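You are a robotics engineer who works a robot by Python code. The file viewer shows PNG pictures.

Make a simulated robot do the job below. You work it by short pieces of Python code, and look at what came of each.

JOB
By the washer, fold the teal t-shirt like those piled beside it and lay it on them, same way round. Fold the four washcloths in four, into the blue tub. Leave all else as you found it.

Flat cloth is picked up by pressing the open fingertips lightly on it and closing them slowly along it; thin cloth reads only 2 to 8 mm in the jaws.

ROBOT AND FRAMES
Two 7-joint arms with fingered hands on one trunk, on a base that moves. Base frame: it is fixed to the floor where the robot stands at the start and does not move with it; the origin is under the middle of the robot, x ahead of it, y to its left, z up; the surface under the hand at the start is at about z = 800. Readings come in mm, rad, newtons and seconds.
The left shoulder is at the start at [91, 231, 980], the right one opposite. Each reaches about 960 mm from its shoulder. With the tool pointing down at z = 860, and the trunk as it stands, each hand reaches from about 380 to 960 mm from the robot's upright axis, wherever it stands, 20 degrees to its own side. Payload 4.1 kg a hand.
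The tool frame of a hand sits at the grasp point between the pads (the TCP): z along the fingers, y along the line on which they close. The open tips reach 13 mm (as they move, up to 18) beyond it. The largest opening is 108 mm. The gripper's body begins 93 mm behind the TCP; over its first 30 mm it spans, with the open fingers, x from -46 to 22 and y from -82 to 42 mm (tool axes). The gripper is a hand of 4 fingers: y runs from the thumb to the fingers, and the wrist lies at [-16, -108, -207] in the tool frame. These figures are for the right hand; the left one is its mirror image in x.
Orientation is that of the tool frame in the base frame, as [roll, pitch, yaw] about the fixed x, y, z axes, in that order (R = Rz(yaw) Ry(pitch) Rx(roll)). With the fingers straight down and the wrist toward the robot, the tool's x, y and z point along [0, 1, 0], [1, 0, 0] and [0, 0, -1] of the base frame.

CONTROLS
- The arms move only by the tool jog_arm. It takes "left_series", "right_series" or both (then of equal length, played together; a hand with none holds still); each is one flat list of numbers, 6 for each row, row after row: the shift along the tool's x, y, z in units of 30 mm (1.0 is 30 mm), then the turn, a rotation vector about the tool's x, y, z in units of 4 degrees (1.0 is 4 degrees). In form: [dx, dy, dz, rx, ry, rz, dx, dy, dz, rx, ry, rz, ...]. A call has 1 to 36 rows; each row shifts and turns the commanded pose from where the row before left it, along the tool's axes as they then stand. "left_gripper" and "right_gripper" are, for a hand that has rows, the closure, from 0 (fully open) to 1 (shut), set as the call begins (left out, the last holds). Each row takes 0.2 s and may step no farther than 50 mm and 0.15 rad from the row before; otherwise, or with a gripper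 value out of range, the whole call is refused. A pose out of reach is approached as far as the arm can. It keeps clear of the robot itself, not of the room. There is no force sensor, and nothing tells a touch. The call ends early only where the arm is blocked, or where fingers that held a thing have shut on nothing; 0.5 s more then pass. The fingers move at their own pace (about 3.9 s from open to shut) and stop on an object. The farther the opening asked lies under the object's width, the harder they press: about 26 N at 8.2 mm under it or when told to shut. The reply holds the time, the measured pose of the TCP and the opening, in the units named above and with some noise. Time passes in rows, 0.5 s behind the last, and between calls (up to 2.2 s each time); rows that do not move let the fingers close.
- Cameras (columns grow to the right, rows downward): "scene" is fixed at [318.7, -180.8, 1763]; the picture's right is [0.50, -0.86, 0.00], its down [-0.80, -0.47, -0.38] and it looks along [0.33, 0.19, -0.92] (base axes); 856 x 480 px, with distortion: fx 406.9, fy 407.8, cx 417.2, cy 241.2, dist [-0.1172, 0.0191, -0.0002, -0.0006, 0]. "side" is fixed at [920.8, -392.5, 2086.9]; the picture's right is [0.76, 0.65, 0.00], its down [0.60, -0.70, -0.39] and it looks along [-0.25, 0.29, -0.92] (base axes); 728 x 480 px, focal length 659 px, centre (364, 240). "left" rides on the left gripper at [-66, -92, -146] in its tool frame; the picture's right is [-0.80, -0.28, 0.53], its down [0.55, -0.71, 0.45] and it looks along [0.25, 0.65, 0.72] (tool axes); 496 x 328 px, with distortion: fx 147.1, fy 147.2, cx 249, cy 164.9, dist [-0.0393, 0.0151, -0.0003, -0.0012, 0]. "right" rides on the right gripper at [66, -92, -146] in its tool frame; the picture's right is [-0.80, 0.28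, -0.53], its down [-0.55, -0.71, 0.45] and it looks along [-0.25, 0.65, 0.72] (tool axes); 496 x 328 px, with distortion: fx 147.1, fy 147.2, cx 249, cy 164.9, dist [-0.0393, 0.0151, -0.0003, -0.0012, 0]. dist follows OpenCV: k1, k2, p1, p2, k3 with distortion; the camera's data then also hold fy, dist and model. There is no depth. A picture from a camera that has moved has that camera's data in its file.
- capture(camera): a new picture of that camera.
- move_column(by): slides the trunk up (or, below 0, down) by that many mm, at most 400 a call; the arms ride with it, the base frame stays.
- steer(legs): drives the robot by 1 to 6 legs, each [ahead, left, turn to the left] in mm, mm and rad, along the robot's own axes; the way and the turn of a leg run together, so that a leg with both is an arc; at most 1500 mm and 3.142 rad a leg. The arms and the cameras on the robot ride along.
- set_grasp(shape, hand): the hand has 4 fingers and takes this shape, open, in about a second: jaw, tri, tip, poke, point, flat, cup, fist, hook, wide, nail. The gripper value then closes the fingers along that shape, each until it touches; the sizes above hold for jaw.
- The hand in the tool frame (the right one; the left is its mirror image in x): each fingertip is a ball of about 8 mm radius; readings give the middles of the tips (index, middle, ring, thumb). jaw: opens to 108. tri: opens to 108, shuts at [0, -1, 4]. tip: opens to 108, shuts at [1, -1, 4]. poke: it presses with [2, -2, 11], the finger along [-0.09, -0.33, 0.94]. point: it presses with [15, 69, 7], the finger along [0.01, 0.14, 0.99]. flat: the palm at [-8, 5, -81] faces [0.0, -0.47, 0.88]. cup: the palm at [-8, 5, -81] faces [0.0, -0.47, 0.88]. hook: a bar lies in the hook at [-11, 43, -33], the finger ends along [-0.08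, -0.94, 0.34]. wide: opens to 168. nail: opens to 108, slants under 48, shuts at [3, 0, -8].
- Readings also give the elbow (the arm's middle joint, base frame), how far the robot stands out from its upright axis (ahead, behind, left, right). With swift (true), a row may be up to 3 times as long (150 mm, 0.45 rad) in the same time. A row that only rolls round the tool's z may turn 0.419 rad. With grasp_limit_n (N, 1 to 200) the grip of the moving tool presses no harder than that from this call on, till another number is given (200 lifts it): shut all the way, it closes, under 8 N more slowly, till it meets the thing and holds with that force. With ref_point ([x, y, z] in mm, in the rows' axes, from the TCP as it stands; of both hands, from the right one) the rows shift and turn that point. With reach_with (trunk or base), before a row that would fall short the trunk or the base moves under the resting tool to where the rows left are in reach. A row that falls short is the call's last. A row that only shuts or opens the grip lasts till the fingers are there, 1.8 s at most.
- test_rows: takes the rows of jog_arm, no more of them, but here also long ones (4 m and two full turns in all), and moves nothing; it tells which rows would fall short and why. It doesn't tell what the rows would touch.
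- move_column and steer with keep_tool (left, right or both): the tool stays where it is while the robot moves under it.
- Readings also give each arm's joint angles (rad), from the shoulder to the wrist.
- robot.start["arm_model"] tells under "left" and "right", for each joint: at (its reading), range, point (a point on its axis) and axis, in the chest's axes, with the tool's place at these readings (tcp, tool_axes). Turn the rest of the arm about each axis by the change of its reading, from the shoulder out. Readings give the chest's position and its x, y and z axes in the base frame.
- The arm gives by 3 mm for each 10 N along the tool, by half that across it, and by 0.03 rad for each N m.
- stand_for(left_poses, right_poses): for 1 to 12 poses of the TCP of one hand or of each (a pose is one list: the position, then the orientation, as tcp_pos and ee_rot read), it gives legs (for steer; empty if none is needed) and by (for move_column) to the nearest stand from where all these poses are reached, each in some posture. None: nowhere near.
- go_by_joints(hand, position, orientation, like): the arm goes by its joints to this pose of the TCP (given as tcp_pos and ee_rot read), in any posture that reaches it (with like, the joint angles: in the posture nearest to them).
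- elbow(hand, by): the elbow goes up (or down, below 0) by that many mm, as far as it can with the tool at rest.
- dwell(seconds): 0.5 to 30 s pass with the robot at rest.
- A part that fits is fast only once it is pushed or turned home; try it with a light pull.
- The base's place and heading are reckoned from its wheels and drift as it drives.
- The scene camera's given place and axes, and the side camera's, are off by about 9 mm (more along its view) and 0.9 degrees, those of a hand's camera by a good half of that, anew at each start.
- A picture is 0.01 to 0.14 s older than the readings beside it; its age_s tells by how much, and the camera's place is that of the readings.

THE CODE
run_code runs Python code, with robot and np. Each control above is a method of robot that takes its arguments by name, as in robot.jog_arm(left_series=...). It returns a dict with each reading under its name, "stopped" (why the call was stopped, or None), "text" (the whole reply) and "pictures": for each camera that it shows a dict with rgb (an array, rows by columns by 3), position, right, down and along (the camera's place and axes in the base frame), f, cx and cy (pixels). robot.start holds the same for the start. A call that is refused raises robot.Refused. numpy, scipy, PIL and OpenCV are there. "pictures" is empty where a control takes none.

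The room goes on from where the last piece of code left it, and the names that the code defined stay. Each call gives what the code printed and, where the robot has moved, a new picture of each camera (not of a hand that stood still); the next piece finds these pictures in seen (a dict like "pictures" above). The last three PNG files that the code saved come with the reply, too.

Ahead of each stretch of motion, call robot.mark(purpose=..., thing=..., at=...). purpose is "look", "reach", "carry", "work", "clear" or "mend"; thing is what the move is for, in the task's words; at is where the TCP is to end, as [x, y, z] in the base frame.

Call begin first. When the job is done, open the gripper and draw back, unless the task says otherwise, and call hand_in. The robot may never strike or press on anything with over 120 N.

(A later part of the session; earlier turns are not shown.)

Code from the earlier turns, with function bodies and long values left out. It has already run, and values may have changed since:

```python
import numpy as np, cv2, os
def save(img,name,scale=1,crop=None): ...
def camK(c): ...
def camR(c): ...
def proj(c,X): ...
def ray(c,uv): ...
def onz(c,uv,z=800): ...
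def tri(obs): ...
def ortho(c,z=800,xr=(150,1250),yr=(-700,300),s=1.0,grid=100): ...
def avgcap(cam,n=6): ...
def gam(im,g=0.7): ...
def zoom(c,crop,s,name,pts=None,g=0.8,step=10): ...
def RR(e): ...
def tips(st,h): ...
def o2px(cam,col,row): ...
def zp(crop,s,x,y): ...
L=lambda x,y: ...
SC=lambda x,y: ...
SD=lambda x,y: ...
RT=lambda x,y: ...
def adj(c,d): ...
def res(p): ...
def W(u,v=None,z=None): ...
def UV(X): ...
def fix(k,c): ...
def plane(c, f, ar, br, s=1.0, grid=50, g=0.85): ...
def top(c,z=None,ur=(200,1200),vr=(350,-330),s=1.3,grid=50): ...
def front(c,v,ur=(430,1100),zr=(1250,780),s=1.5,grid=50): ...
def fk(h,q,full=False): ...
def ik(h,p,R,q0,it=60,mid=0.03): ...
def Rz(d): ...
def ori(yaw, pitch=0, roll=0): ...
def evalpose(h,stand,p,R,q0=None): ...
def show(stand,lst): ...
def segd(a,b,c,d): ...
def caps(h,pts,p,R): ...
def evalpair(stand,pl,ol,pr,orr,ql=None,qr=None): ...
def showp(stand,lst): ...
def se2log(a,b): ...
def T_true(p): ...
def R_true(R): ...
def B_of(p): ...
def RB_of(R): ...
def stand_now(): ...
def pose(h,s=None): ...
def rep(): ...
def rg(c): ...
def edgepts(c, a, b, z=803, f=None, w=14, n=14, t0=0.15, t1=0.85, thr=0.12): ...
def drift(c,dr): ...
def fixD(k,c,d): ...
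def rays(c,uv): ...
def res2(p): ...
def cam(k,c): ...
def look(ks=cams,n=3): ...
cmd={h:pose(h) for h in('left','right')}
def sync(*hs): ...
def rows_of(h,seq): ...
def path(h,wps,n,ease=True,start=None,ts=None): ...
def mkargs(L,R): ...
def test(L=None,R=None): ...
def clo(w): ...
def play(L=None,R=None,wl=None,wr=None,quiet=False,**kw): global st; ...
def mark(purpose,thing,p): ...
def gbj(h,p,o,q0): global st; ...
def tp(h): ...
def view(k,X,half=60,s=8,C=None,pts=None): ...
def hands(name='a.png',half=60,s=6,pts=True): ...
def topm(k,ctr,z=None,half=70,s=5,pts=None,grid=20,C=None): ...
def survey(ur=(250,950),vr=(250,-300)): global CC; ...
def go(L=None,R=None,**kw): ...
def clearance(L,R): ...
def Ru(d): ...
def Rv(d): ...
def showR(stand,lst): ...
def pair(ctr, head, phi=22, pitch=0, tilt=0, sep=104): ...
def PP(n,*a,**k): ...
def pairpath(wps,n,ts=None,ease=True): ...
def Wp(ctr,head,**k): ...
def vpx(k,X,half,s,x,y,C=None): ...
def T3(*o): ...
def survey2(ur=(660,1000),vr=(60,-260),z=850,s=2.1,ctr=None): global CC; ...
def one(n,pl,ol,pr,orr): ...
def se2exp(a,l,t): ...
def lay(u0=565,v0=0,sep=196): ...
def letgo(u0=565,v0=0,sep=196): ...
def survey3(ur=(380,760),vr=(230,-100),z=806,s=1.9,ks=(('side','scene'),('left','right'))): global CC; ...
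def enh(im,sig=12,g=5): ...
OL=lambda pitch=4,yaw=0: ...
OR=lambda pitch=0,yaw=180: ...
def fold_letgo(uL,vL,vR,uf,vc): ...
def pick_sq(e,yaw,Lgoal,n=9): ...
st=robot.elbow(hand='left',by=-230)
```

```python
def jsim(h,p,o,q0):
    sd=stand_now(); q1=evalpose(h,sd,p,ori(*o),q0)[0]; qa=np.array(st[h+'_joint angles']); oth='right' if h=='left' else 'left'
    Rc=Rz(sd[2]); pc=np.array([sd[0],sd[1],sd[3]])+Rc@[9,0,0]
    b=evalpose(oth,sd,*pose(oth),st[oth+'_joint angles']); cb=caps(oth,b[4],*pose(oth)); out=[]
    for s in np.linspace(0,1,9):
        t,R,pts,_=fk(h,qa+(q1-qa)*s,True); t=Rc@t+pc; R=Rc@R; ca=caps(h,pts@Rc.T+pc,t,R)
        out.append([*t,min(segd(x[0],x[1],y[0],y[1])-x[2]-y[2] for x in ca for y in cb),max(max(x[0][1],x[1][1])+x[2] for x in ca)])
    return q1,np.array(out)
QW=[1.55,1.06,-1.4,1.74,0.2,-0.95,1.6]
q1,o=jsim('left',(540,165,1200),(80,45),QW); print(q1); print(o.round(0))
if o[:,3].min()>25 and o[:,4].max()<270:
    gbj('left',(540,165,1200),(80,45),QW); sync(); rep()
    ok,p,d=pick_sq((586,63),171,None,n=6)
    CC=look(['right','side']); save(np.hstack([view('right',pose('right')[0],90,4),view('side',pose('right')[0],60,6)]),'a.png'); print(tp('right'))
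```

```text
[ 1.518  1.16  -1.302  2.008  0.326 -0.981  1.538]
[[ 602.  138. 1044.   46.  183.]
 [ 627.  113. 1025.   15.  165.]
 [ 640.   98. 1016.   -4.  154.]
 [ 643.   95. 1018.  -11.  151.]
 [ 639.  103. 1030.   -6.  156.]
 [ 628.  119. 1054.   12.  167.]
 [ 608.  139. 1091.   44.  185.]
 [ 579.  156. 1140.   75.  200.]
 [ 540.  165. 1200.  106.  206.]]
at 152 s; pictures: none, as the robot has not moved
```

```python
ok,p,d=pick_sq((586,63),171,[((490,150,1040),(40,5))],n=7)
CC=look(['right','side']); save(np.hstack([view('right',pose('right')[0],90,4),view('side',pose('right')[0],60,6)]),'a.png'); print(tp('right')); rep()
```

```text
[ 53.  56.  60.  72.  89. 105. 116.]
  left at [ 490.5  150.2 1041. ] off [0.5 0.2 1. ] rot [-0.1 -0.1 -0.1] open 34.2 tips [[-8.0, 25.0, 4.0], [10.0, 25.0, 4.0], [28.0, 25.0, 1.0], [2.0, -25.0, 3.0]]
  right at [602.4  60.6 819.5] off [-1.4  0.4  3. ] rot [0.3 0.2 0.1] open 36.5 tips [[8.0, 27.0, 4.0], [-10.0, 23.0, 4.0], [-28.0, 26.0, 0.0], [-2.0, -27.0, 2.0]]
[[575.945  57.128 810.544]
 [582.696  73.885 810.666]
 [581.845  92.22  814.177]
 [628.937  58.592 822.689]]
t 154.3 stopped None stand [ 691.7 -589.3   90.2 1119.1]
  left [ 490.5  150.2 1041. ] z [ 0.07  0.05 -1.  ] y [0.76 0.64 0.09] open 34.2 q [ 1.96  1.09 -1.89  1.58  2.26 -0.61 -0.29] elbow [ 247. -228. 1317.]
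  right [602.4  60.6 819.5] z [ 0.2  -0.03 -0.98] y [-0.97  0.15 -0.2 ] open 36.5 q [ 1.4   0.44 -1.35  1.48  1.5  -1.02 -0.11] elbow [ 962. -114. 1089.]
at 154 s; pictures: scene, right, left, side, a.png
```

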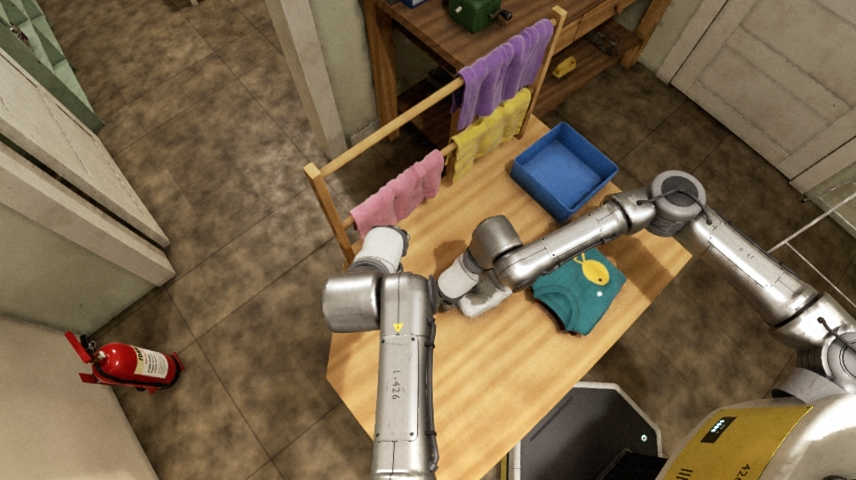

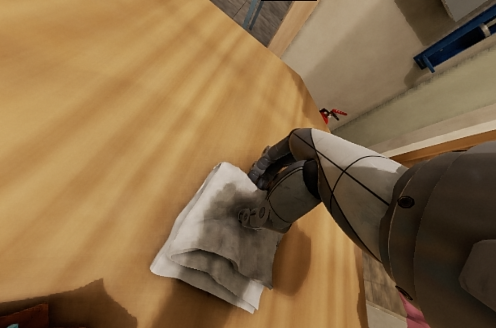

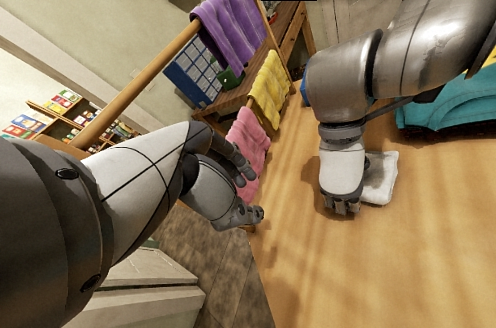

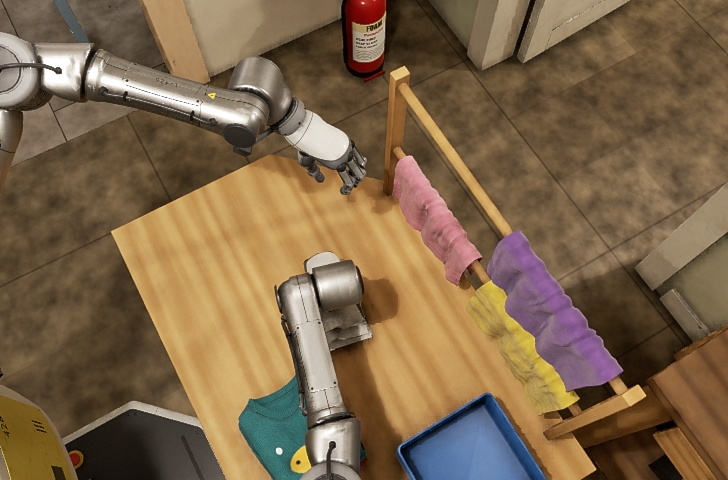

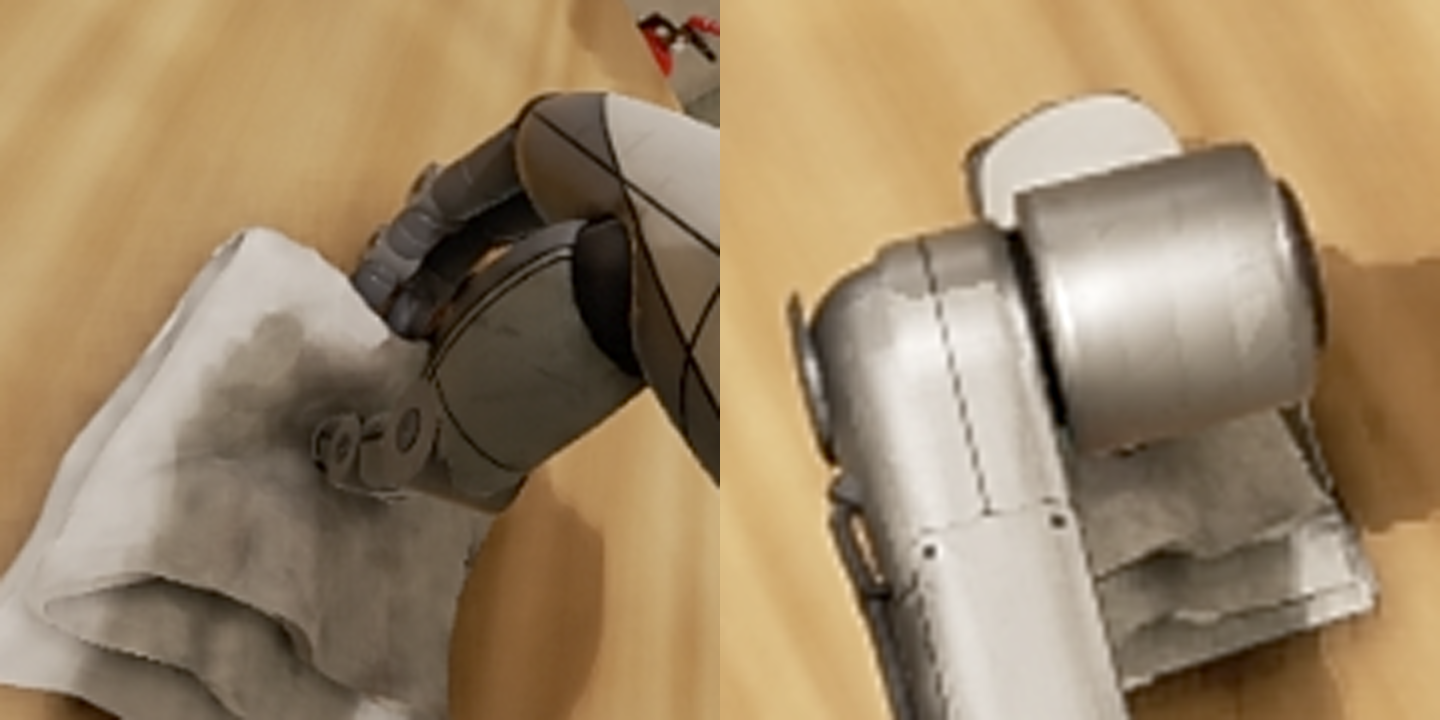

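```python
def grab_sq(p,d,yaw):
    Rp=path('right',[(p+13*d+[0,0,-1],(yaw,-22))],6,ease=False); Rp+=[Rp[-1]]*2
    return go(None,Rp,wr=0,grasp_limit_n=12)
mark('carry','white washcloth',(1000,125,835))
grab_sq(p,d,171)
q=cmd['right'][0]
Rp=path('right',[((q[0]+12,q[1],870),),((q[0]+70,q[1]+10,955),(175,-20)),((860,110,1000),(180,-15))],11)
print(clearance(None,Rp))
go(None,Rp); CC=look()
save(np.vstack([np.hstack([view('right',pose('right')[0]+[0,0,-40],90,4),view('left',pose('right')[0]+[0,0,-40],60,6)]),np.hstack([view(k,pose('right')[0]+[0,0,-40],60,6) for k in('side','scene')])]),'a.png')
```

```text
right at [616.   58.6 817.2] off [-0.6  0.5  1.7] rot [ 0.2 -0.   0.1] open 2.6 tips [[9.0, 4.0, 5.0], [-10.0, 4.0, 4.0], [-28.0, 2.0, 1.0], [-1.0, -24.0, 4.0]]
[ 93.  94.  97. 101. 109. 128. 153. 182. 209. 234. 254.]
  right at [860.1 108.9 999.7] off [ 0.1 -1.1 -0.3] rot [-0.1  0.1 -0.3] open 0.0 tips [[12.0, 2.0, 5.0], [-11.0, 5.0, 6.0], [-28.0, 2.0, 1.0], [-1.0, -21.0, 5.0]]
at 161 s; pictures: scene, right, side, a.png
```

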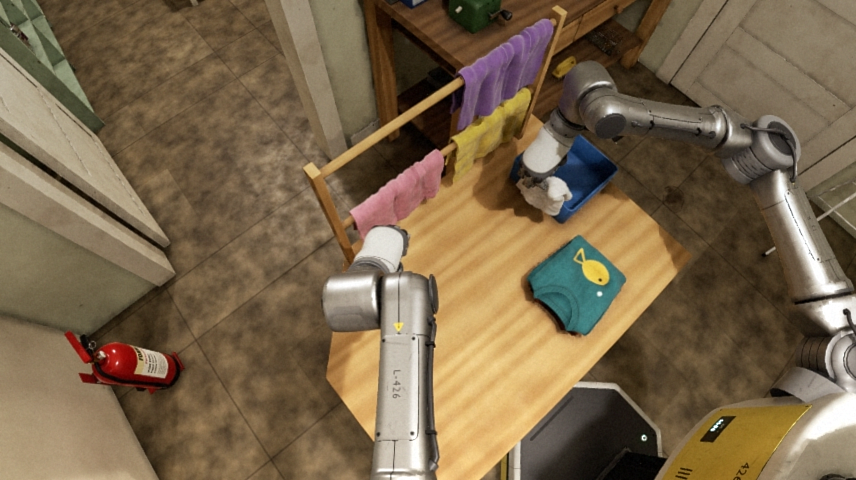

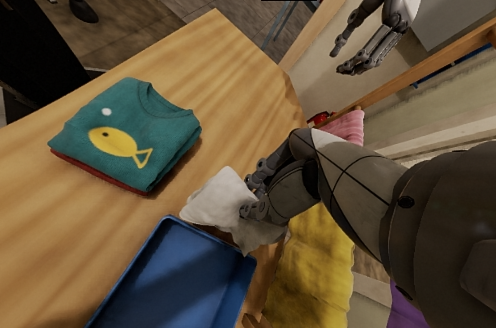

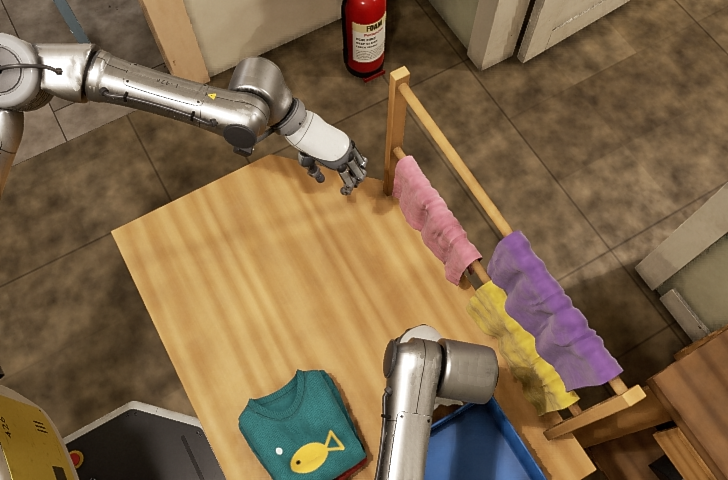

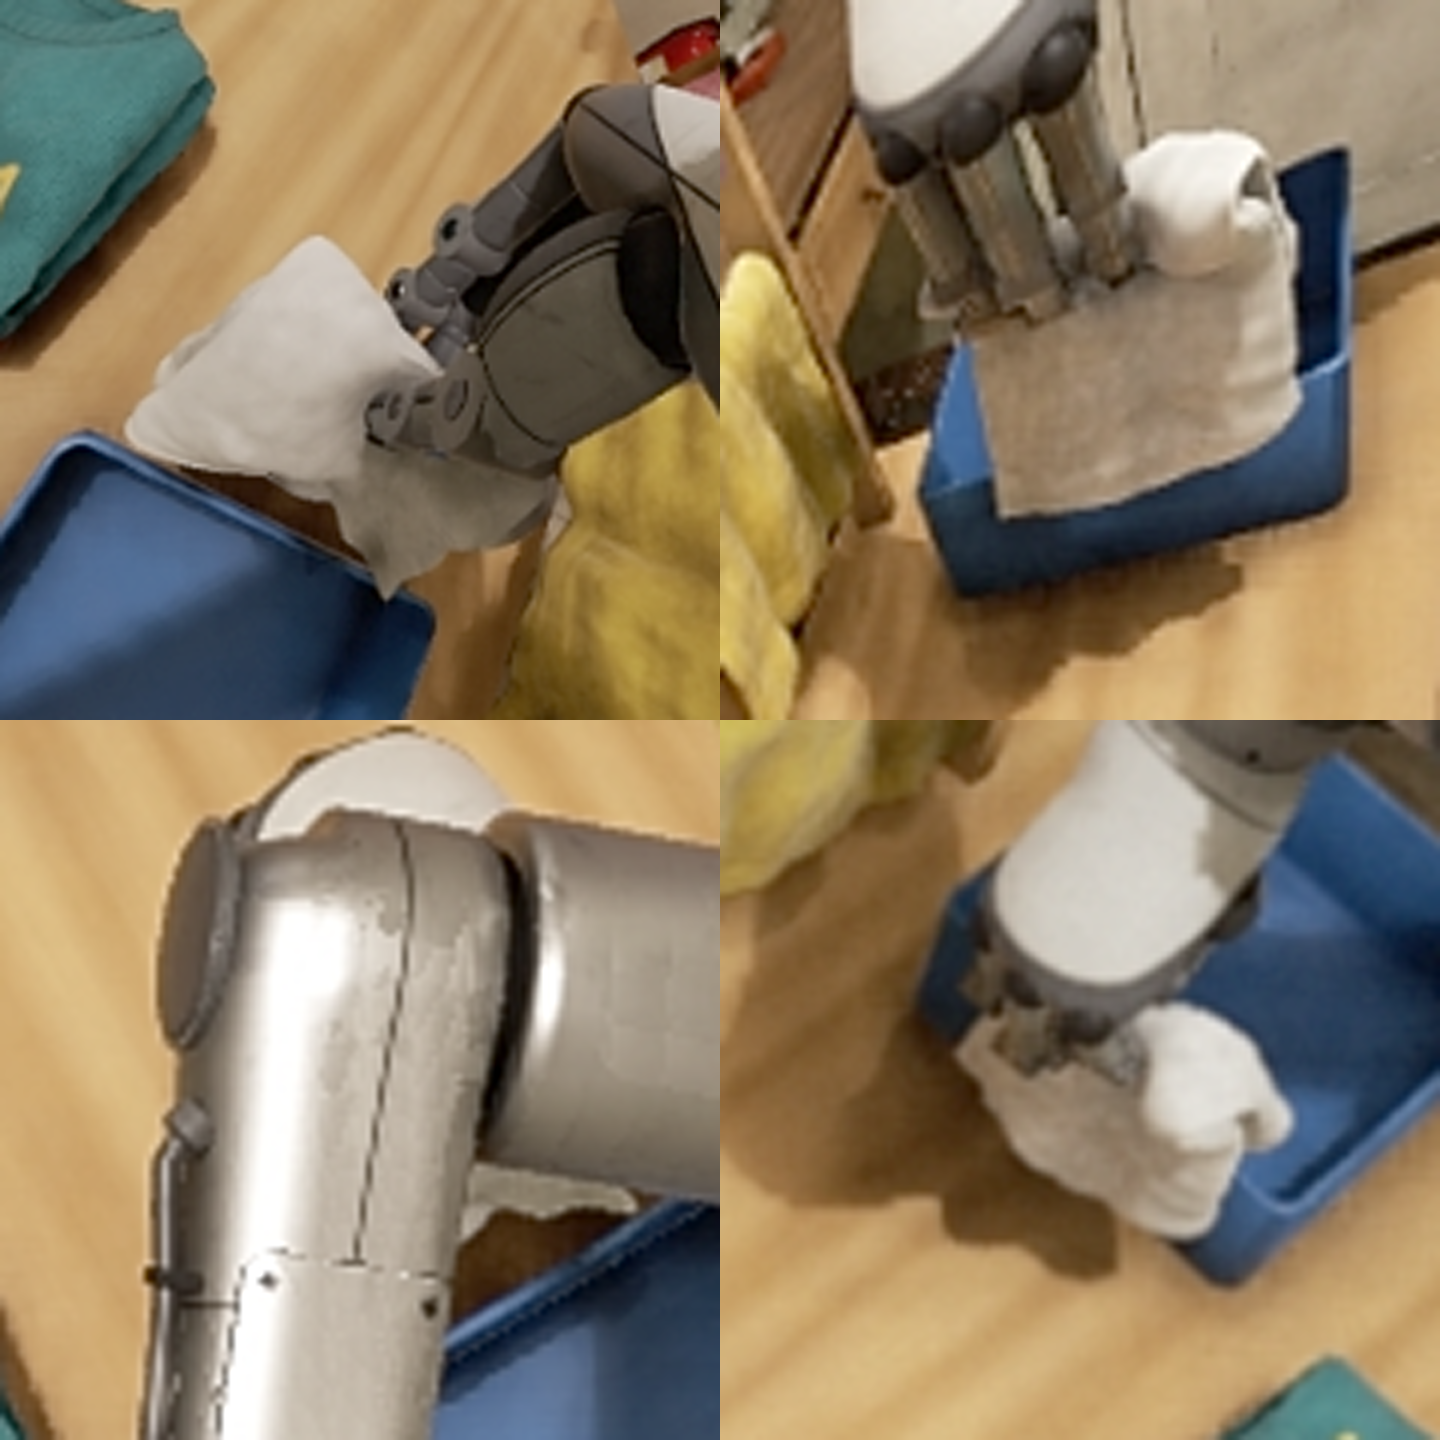

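```python
def lay_tub(zf,v=125):
    Rp=path('right',[((1010,v,1005),(180,-14)),((1070,v,965+zf*0.5),(180,-12)),((1070,v,900+zf),(180,-10)),((1040,v,872+zf),(180,-8)),((1010,v,846+zf),(180,-4)),((996,v,833+zf),(180,0))],18)
    return go(None,Rp)
def tubview():
    global CC
    CC=look(); save(np.vstack([np.hstack([view('right',(1023,128,830),120,3),view('left',(1023,128,830),60,6)]),np.hstack([view(k,(1023,128,830),60,6) for k in('side','scene')])]),'a.png')
lay_tub(0) and tubview()
```

```text
right at [997.  124.  834.2] off [ 1.  -1.   1.2] rot [ 0.3 -0.2 -0.2] open 0.0 tips [[9.0, 6.0, 5.0], [-10.0, 6.0, 6.0], [-28.0, 2.0, 1.0], [-1.0, -20.0, 4.0]]
at 165 s; pictures: scene, right, side, a.png
```

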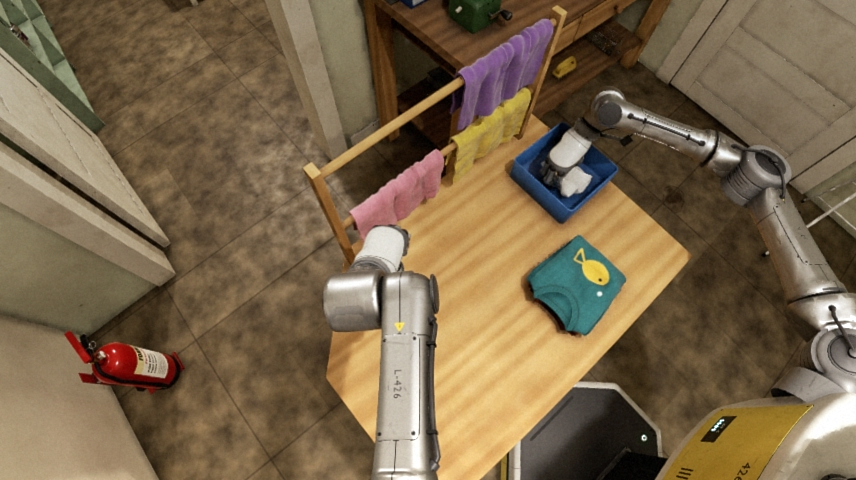

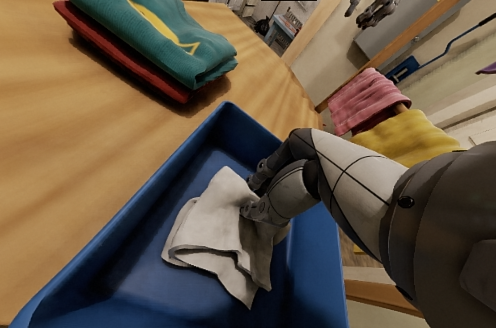

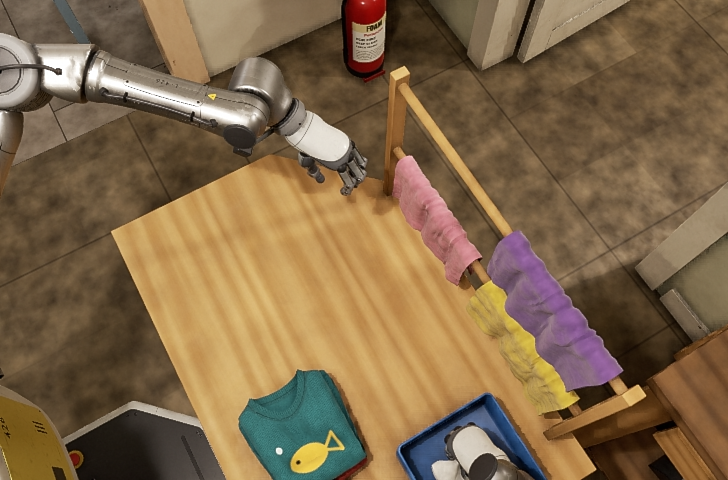

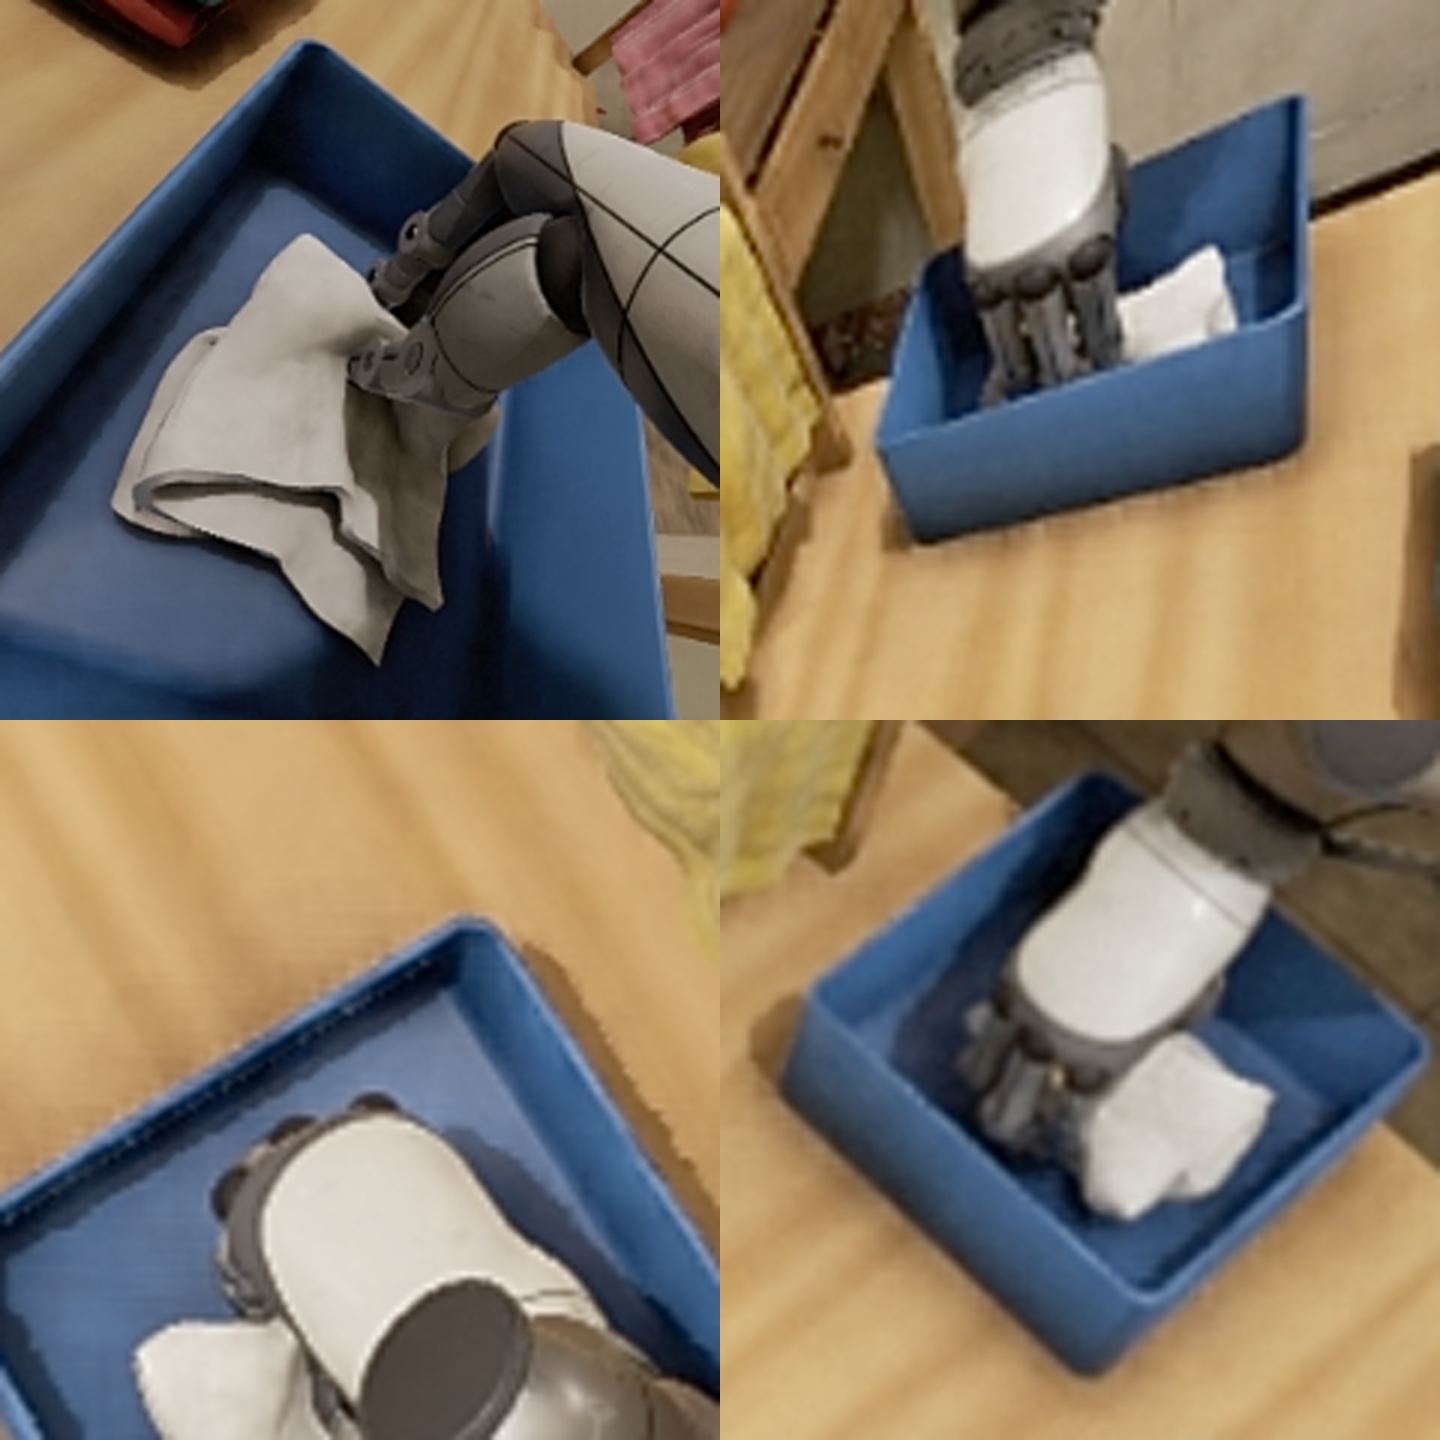

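```python
def tub_letgo(zf,v=125,u=984):
    go(None,path('right',[((u,v,832+zf),(180,8))],2))
    Rp=path('right',[((u-4,v,838+zf),(180,14)),((u-12,v,850+zf),(180,22)),((u-14,v,900+zf*0.7),(180,22)),((u,v-10,1000),(170,15))],12,ts=[0,.3,.5,.7,1],ease=False)
    return go(None,Rp,wr=26)
mark('clear','white washcloth',(984,115,1000))
if tub_letgo(0):
    tubview(); save(np.hstack([top(CC[k],820,(900,1150),(250,0),2.8,20) for k in('scene','right')]),'b.png')
```

```text
right at [985.6 124.6 834.8] off [ 1.6 -0.4  2.8] rot [ 0.6 -0.3 -0.1] open 0.0 tips [[9.0, 6.0, 5.0], [-10.0, 6.0, 7.0], [-28.0, 2.0, 1.0], [-1.0, -19.0, 4.0]]
  right at [984.3 112.9 999.5] off [ 0.3 -2.1 -0.5] rot [-0.1  0.1 -0.3] open 25.6 tips [[10.0, 21.0, 4.0], [-9.0, 21.0, 4.0], [-28.0, 21.0, 0.0], [-1.0, -22.0, 4.0]]
at 169 s; pictures: scene, right, side, a.png, b.png
```

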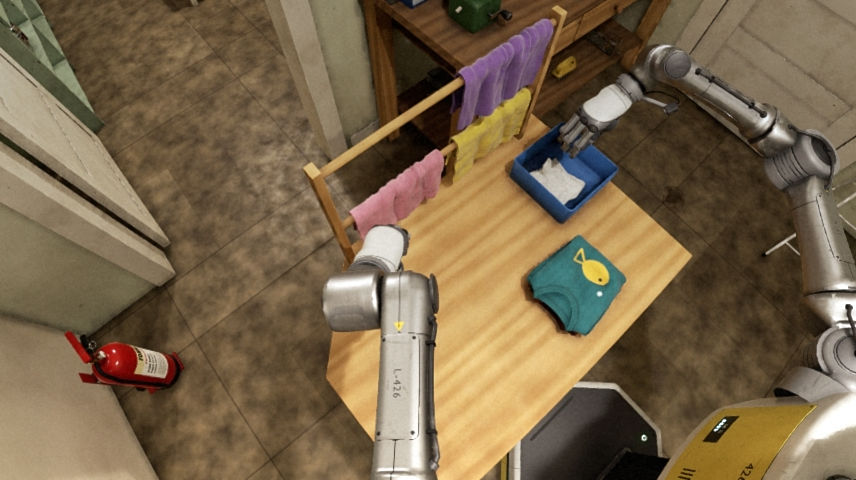

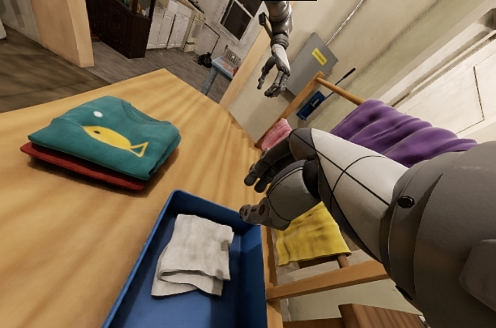

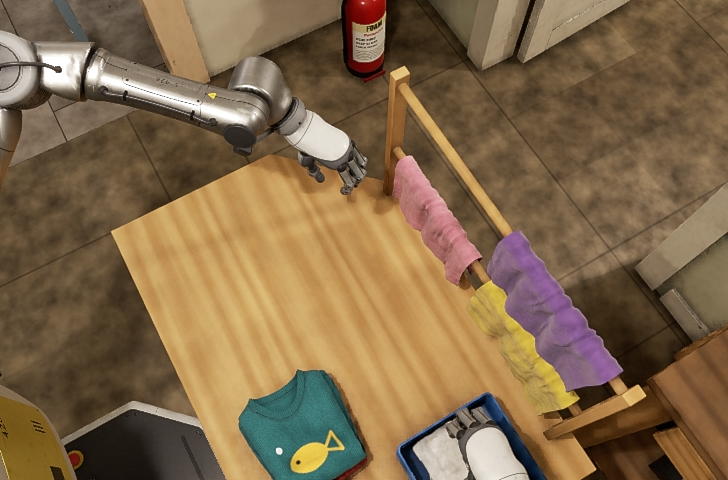

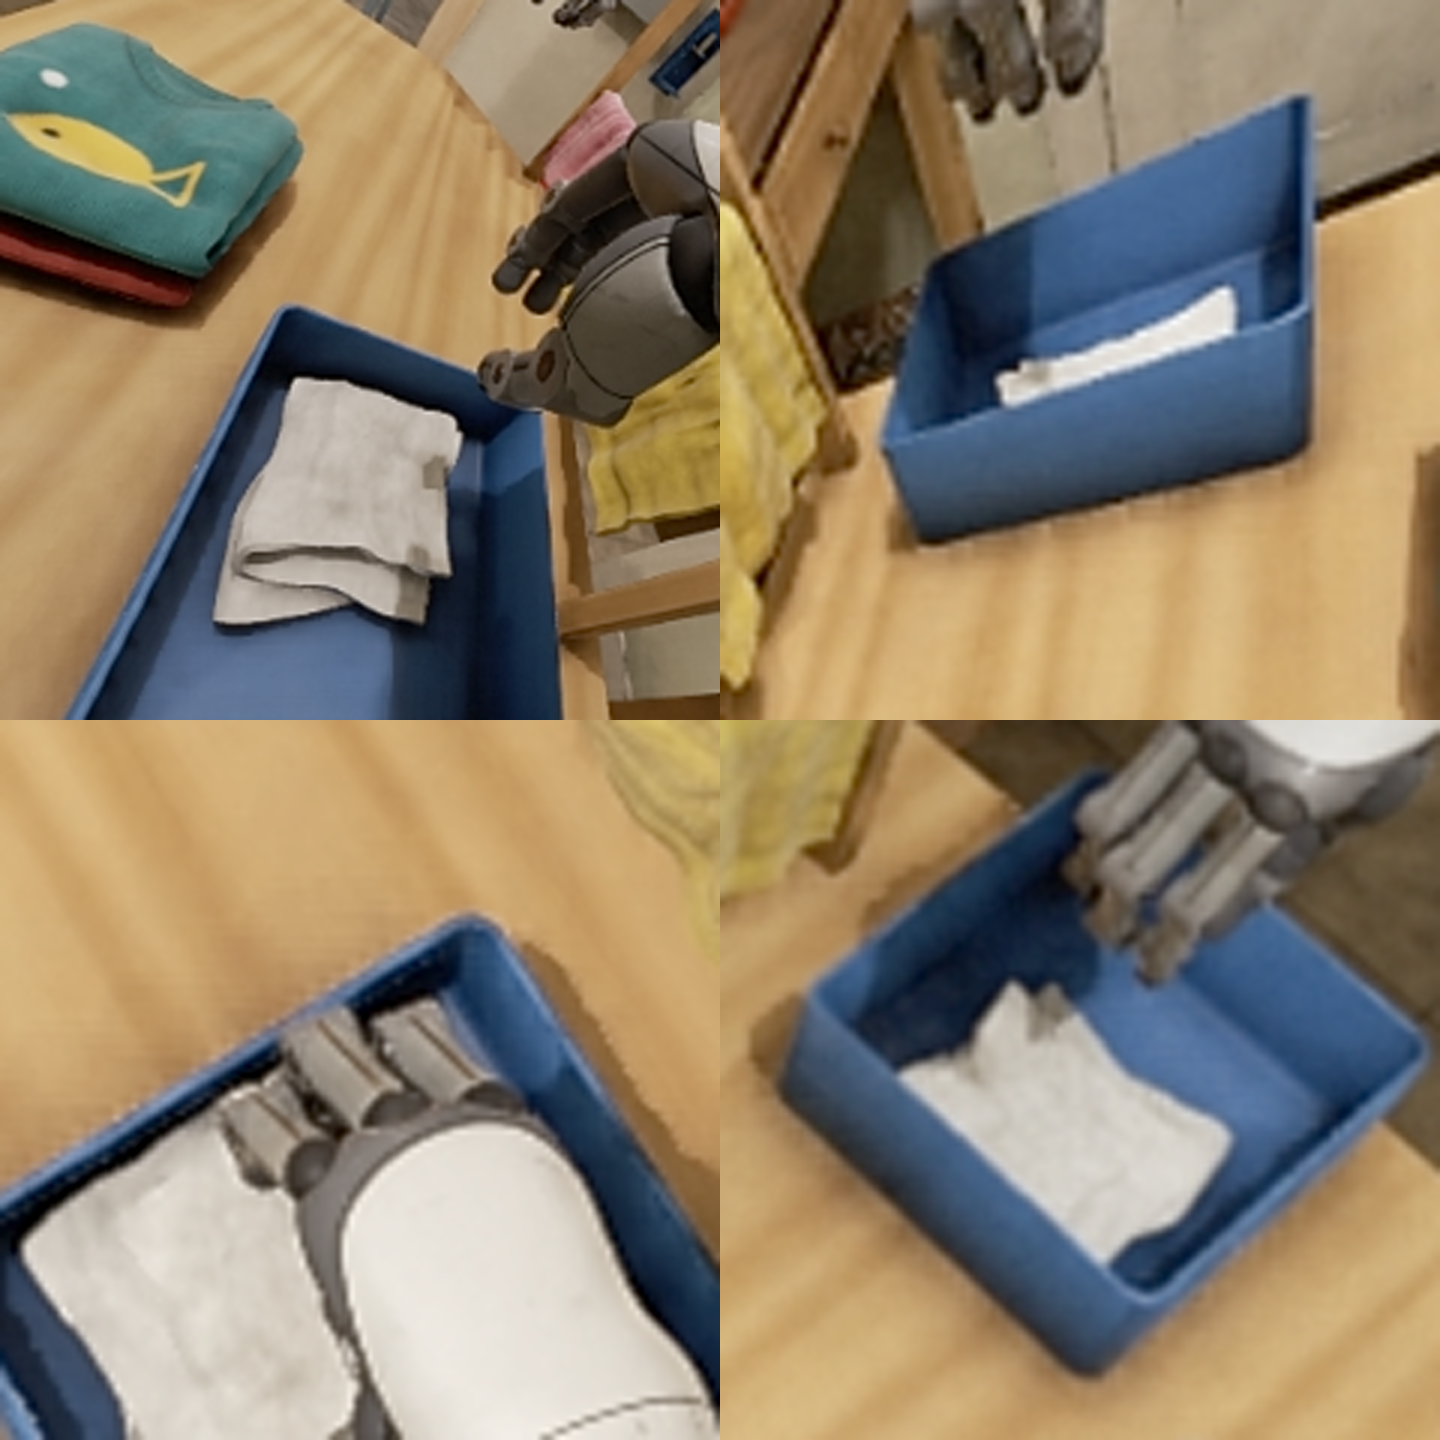

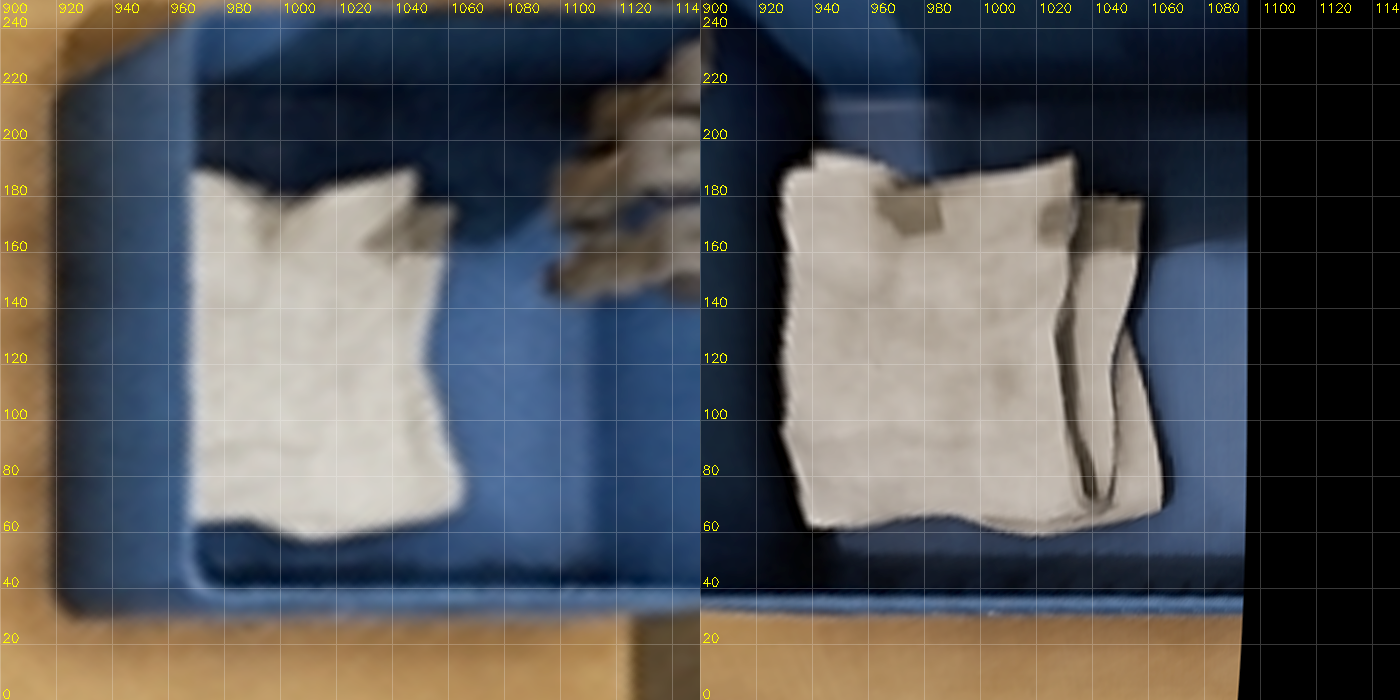

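```python
sync(); rep()
mark('reach','purple washcloth',(801,297,1195))
l,r=pair((893,240,1228),90,phi=3,pitch=58,sep=184)
for mid in [((640,130,1090),(75,5)),((660,140,1080),(80,0)),((640,120,1120),(70,20))]:
    Lp=path('left',[mid,l],20); Rp=path('right',[((990,130,1110),(125,22)),r],20)
    t=test(Lp,Rp); print(mid,t.split('\n')[0])
    if t.startswith('every'): print(clearance(Lp,Rp)); break
```

```text
t 168.8 stopped None stand [ 691.7 -589.3   90.2 1124.7]
  left [ 491.7  150.  1041. ] z [ 0.07  0.05 -1.  ] y [0.76 0.64 0.08] open 34.2 q [ 1.95  1.09 -1.9   1.59  2.26 -0.6  -0.29] elbow [ 247. -227. 1321.]
  right [984.3 112.9 999.5] z [-0.26  0.04 -0.97] y [-0.95  0.17  0.26] open 25.6 q [ 1.2   1.18 -0.88  1.36  2.27 -1.25 -1.  ] elbow [1213. -239. 1148.]
((640, 130, 1090), (75, 5)) every row is in reach
[358. 359. 359. 356. 341. 326. 311. 296. 280. 265. 240. 210. 182. 154. 128. 104.  82.  63.  47.  34.]
at 169 s; pictures: scene, side
```

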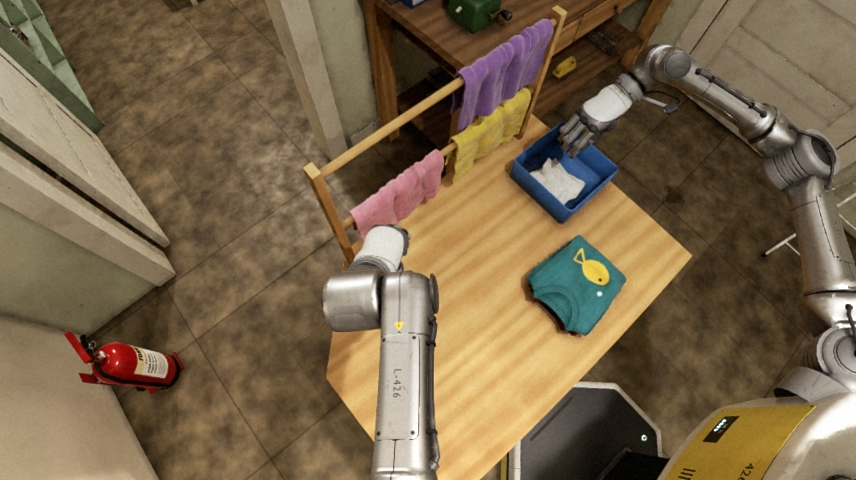

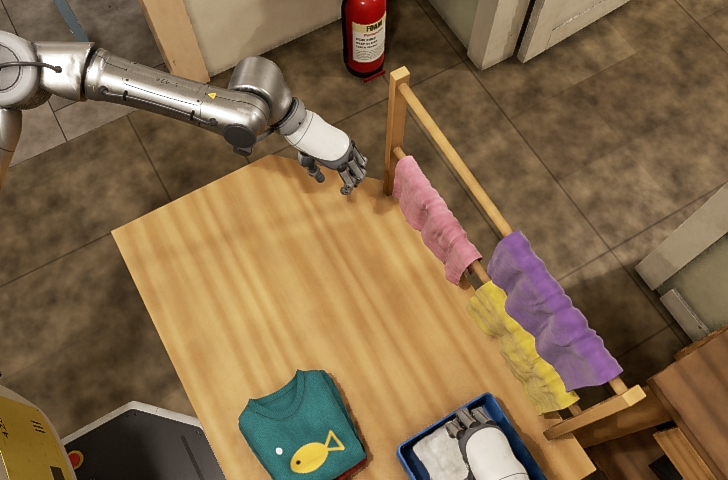

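```python
def rackview(uc,z):
    global CC
    CC=look(); save(np.vstack([np.hstack([front(CC[k],303,(uc-190,uc+190),(z+70,z-170),1.9,20) for k in ks]) for ks in (('left','right'),)]),'b.png')
    T=list(tp('left'))+list(tp('right')); save(np.hstack([view('side',pose(h)[0],45,7,pts=T) for h in('left','right')]),'a.png')
if go(Lp,Rp,wl=46,wr=46): rep(); rackview(893,1190)
```

```text
left at [ 799.3  240.3 1228.1] off [-1.7  0.3  0.1] rot [0.1 0.2 0.3] open 44.8 tips [[-8.0, 29.0, 4.0], [10.0, 31.0, 4.0], [28.0, 31.0, 0.0], [2.0, -31.0, 3.0]]
  right at [ 984.2  240.5 1228.2] off [-0.8  0.5  0.2] rot [0.1 0.1 0. ] open 43.2 tips [[9.0, 30.0, 4.0], [-9.0, 31.0, 4.0], [-28.0, 31.0, 0.0], [-3.0, -31.0, 3.0]]
t 173.9 stopped None stand [ 691.7 -589.3   90.2 1123.2]
  left [ 799.3  240.3 1228.1] z [ 0.04  0.85 -0.53] y [0.03 0.53 0.85] open 44.8 q [ 2.15  0.43 -2.1   1.45  0.38 -1.1   2.26] elbow [ 497. -172. 1352.]
  right [ 984.2  240.5 1228.2] z [-0.05  0.85 -0.53] y [-0.03  0.53  0.85] open 43.2 q [ 1.09  1.1  -0.77  1.74  0.07 -0.77  1.3 ] elbow [1205. -233. 1105.]
at 174 s; pictures: scene, right, left, side, b.png, a.png
```

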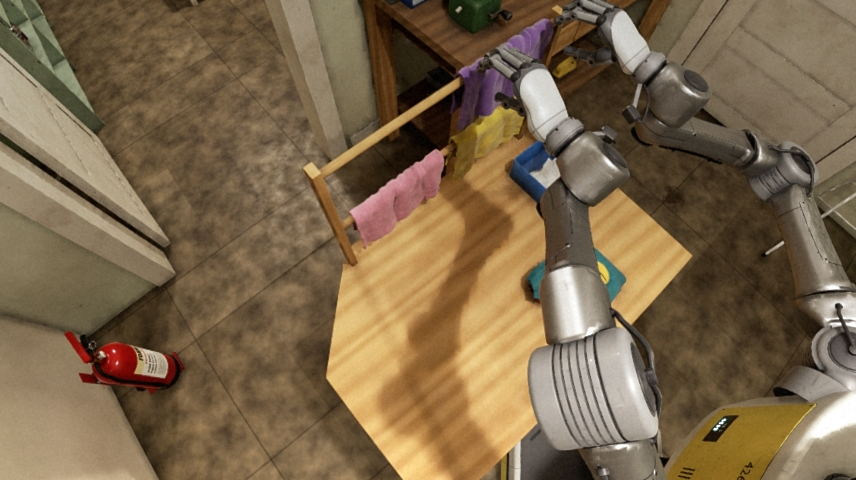

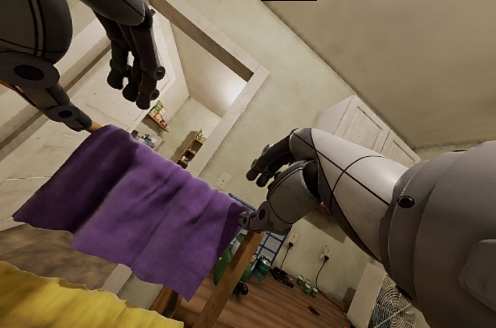

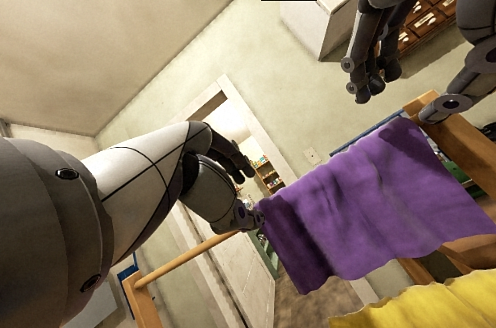

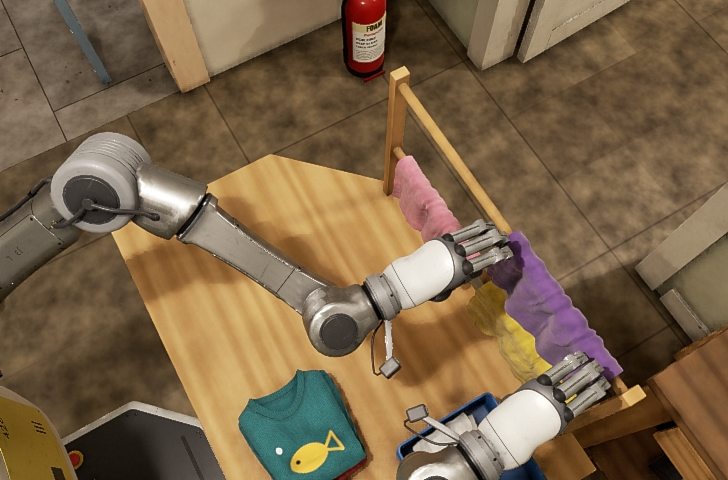

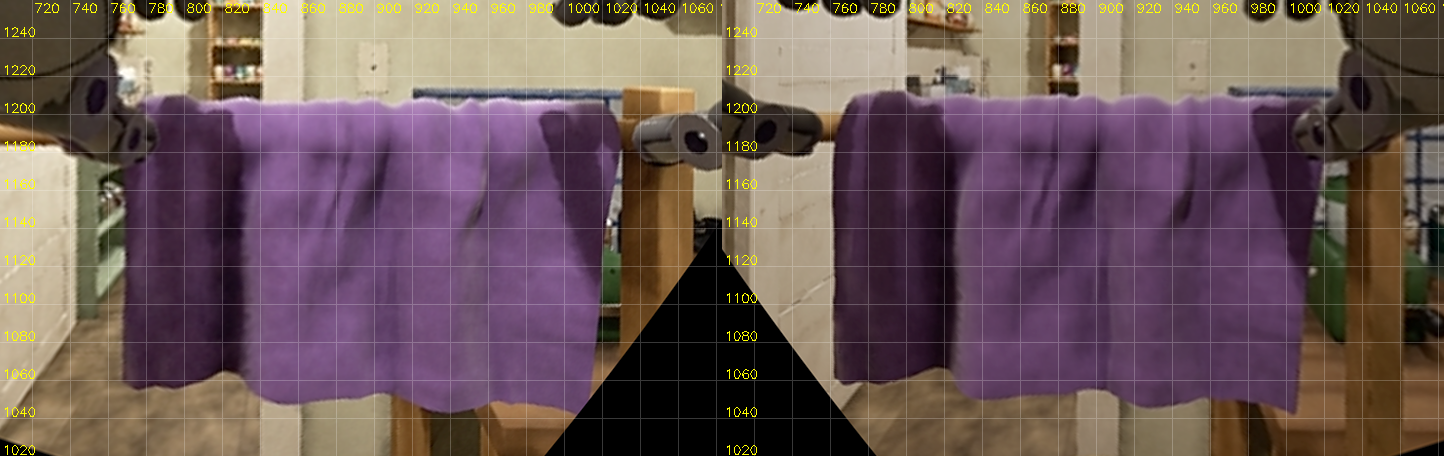

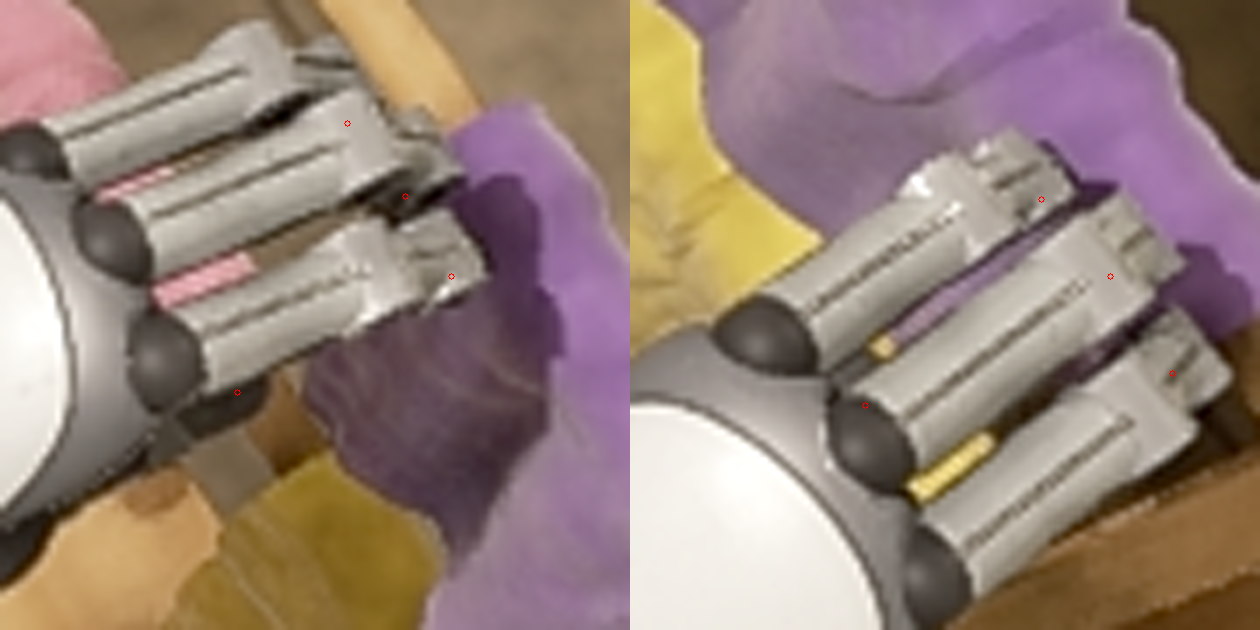

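```python
rep()
rackview(893,1191)
save(np.hstack([gam(CC['scene']['rgb'],.8),gam(CC['side']['rgb'],.8)]),'c.png')
```

```text
t 173.9 stopped None stand [ 691.7 -589.3   90.2 1123.2]
  left [ 799.3  240.3 1228.1] z [ 0.04  0.85 -0.53] y [0.03 0.53 0.85] open 44.8 q [ 2.15  0.43 -2.1   1.45  0.38 -1.1   2.26] elbow [ 497. -172. 1352.]
  right [ 984.2  240.5 1228.2] z [-0.05  0.85 -0.53] y [-0.03  0.53  0.85] open 43.2 q [ 1.09  1.1  -0.77  1.74  0.07 -0.77  1.3 ] elbow [1205. -233. 1105.]
at 174 s; pictures: b.png, a.png, c.png
```

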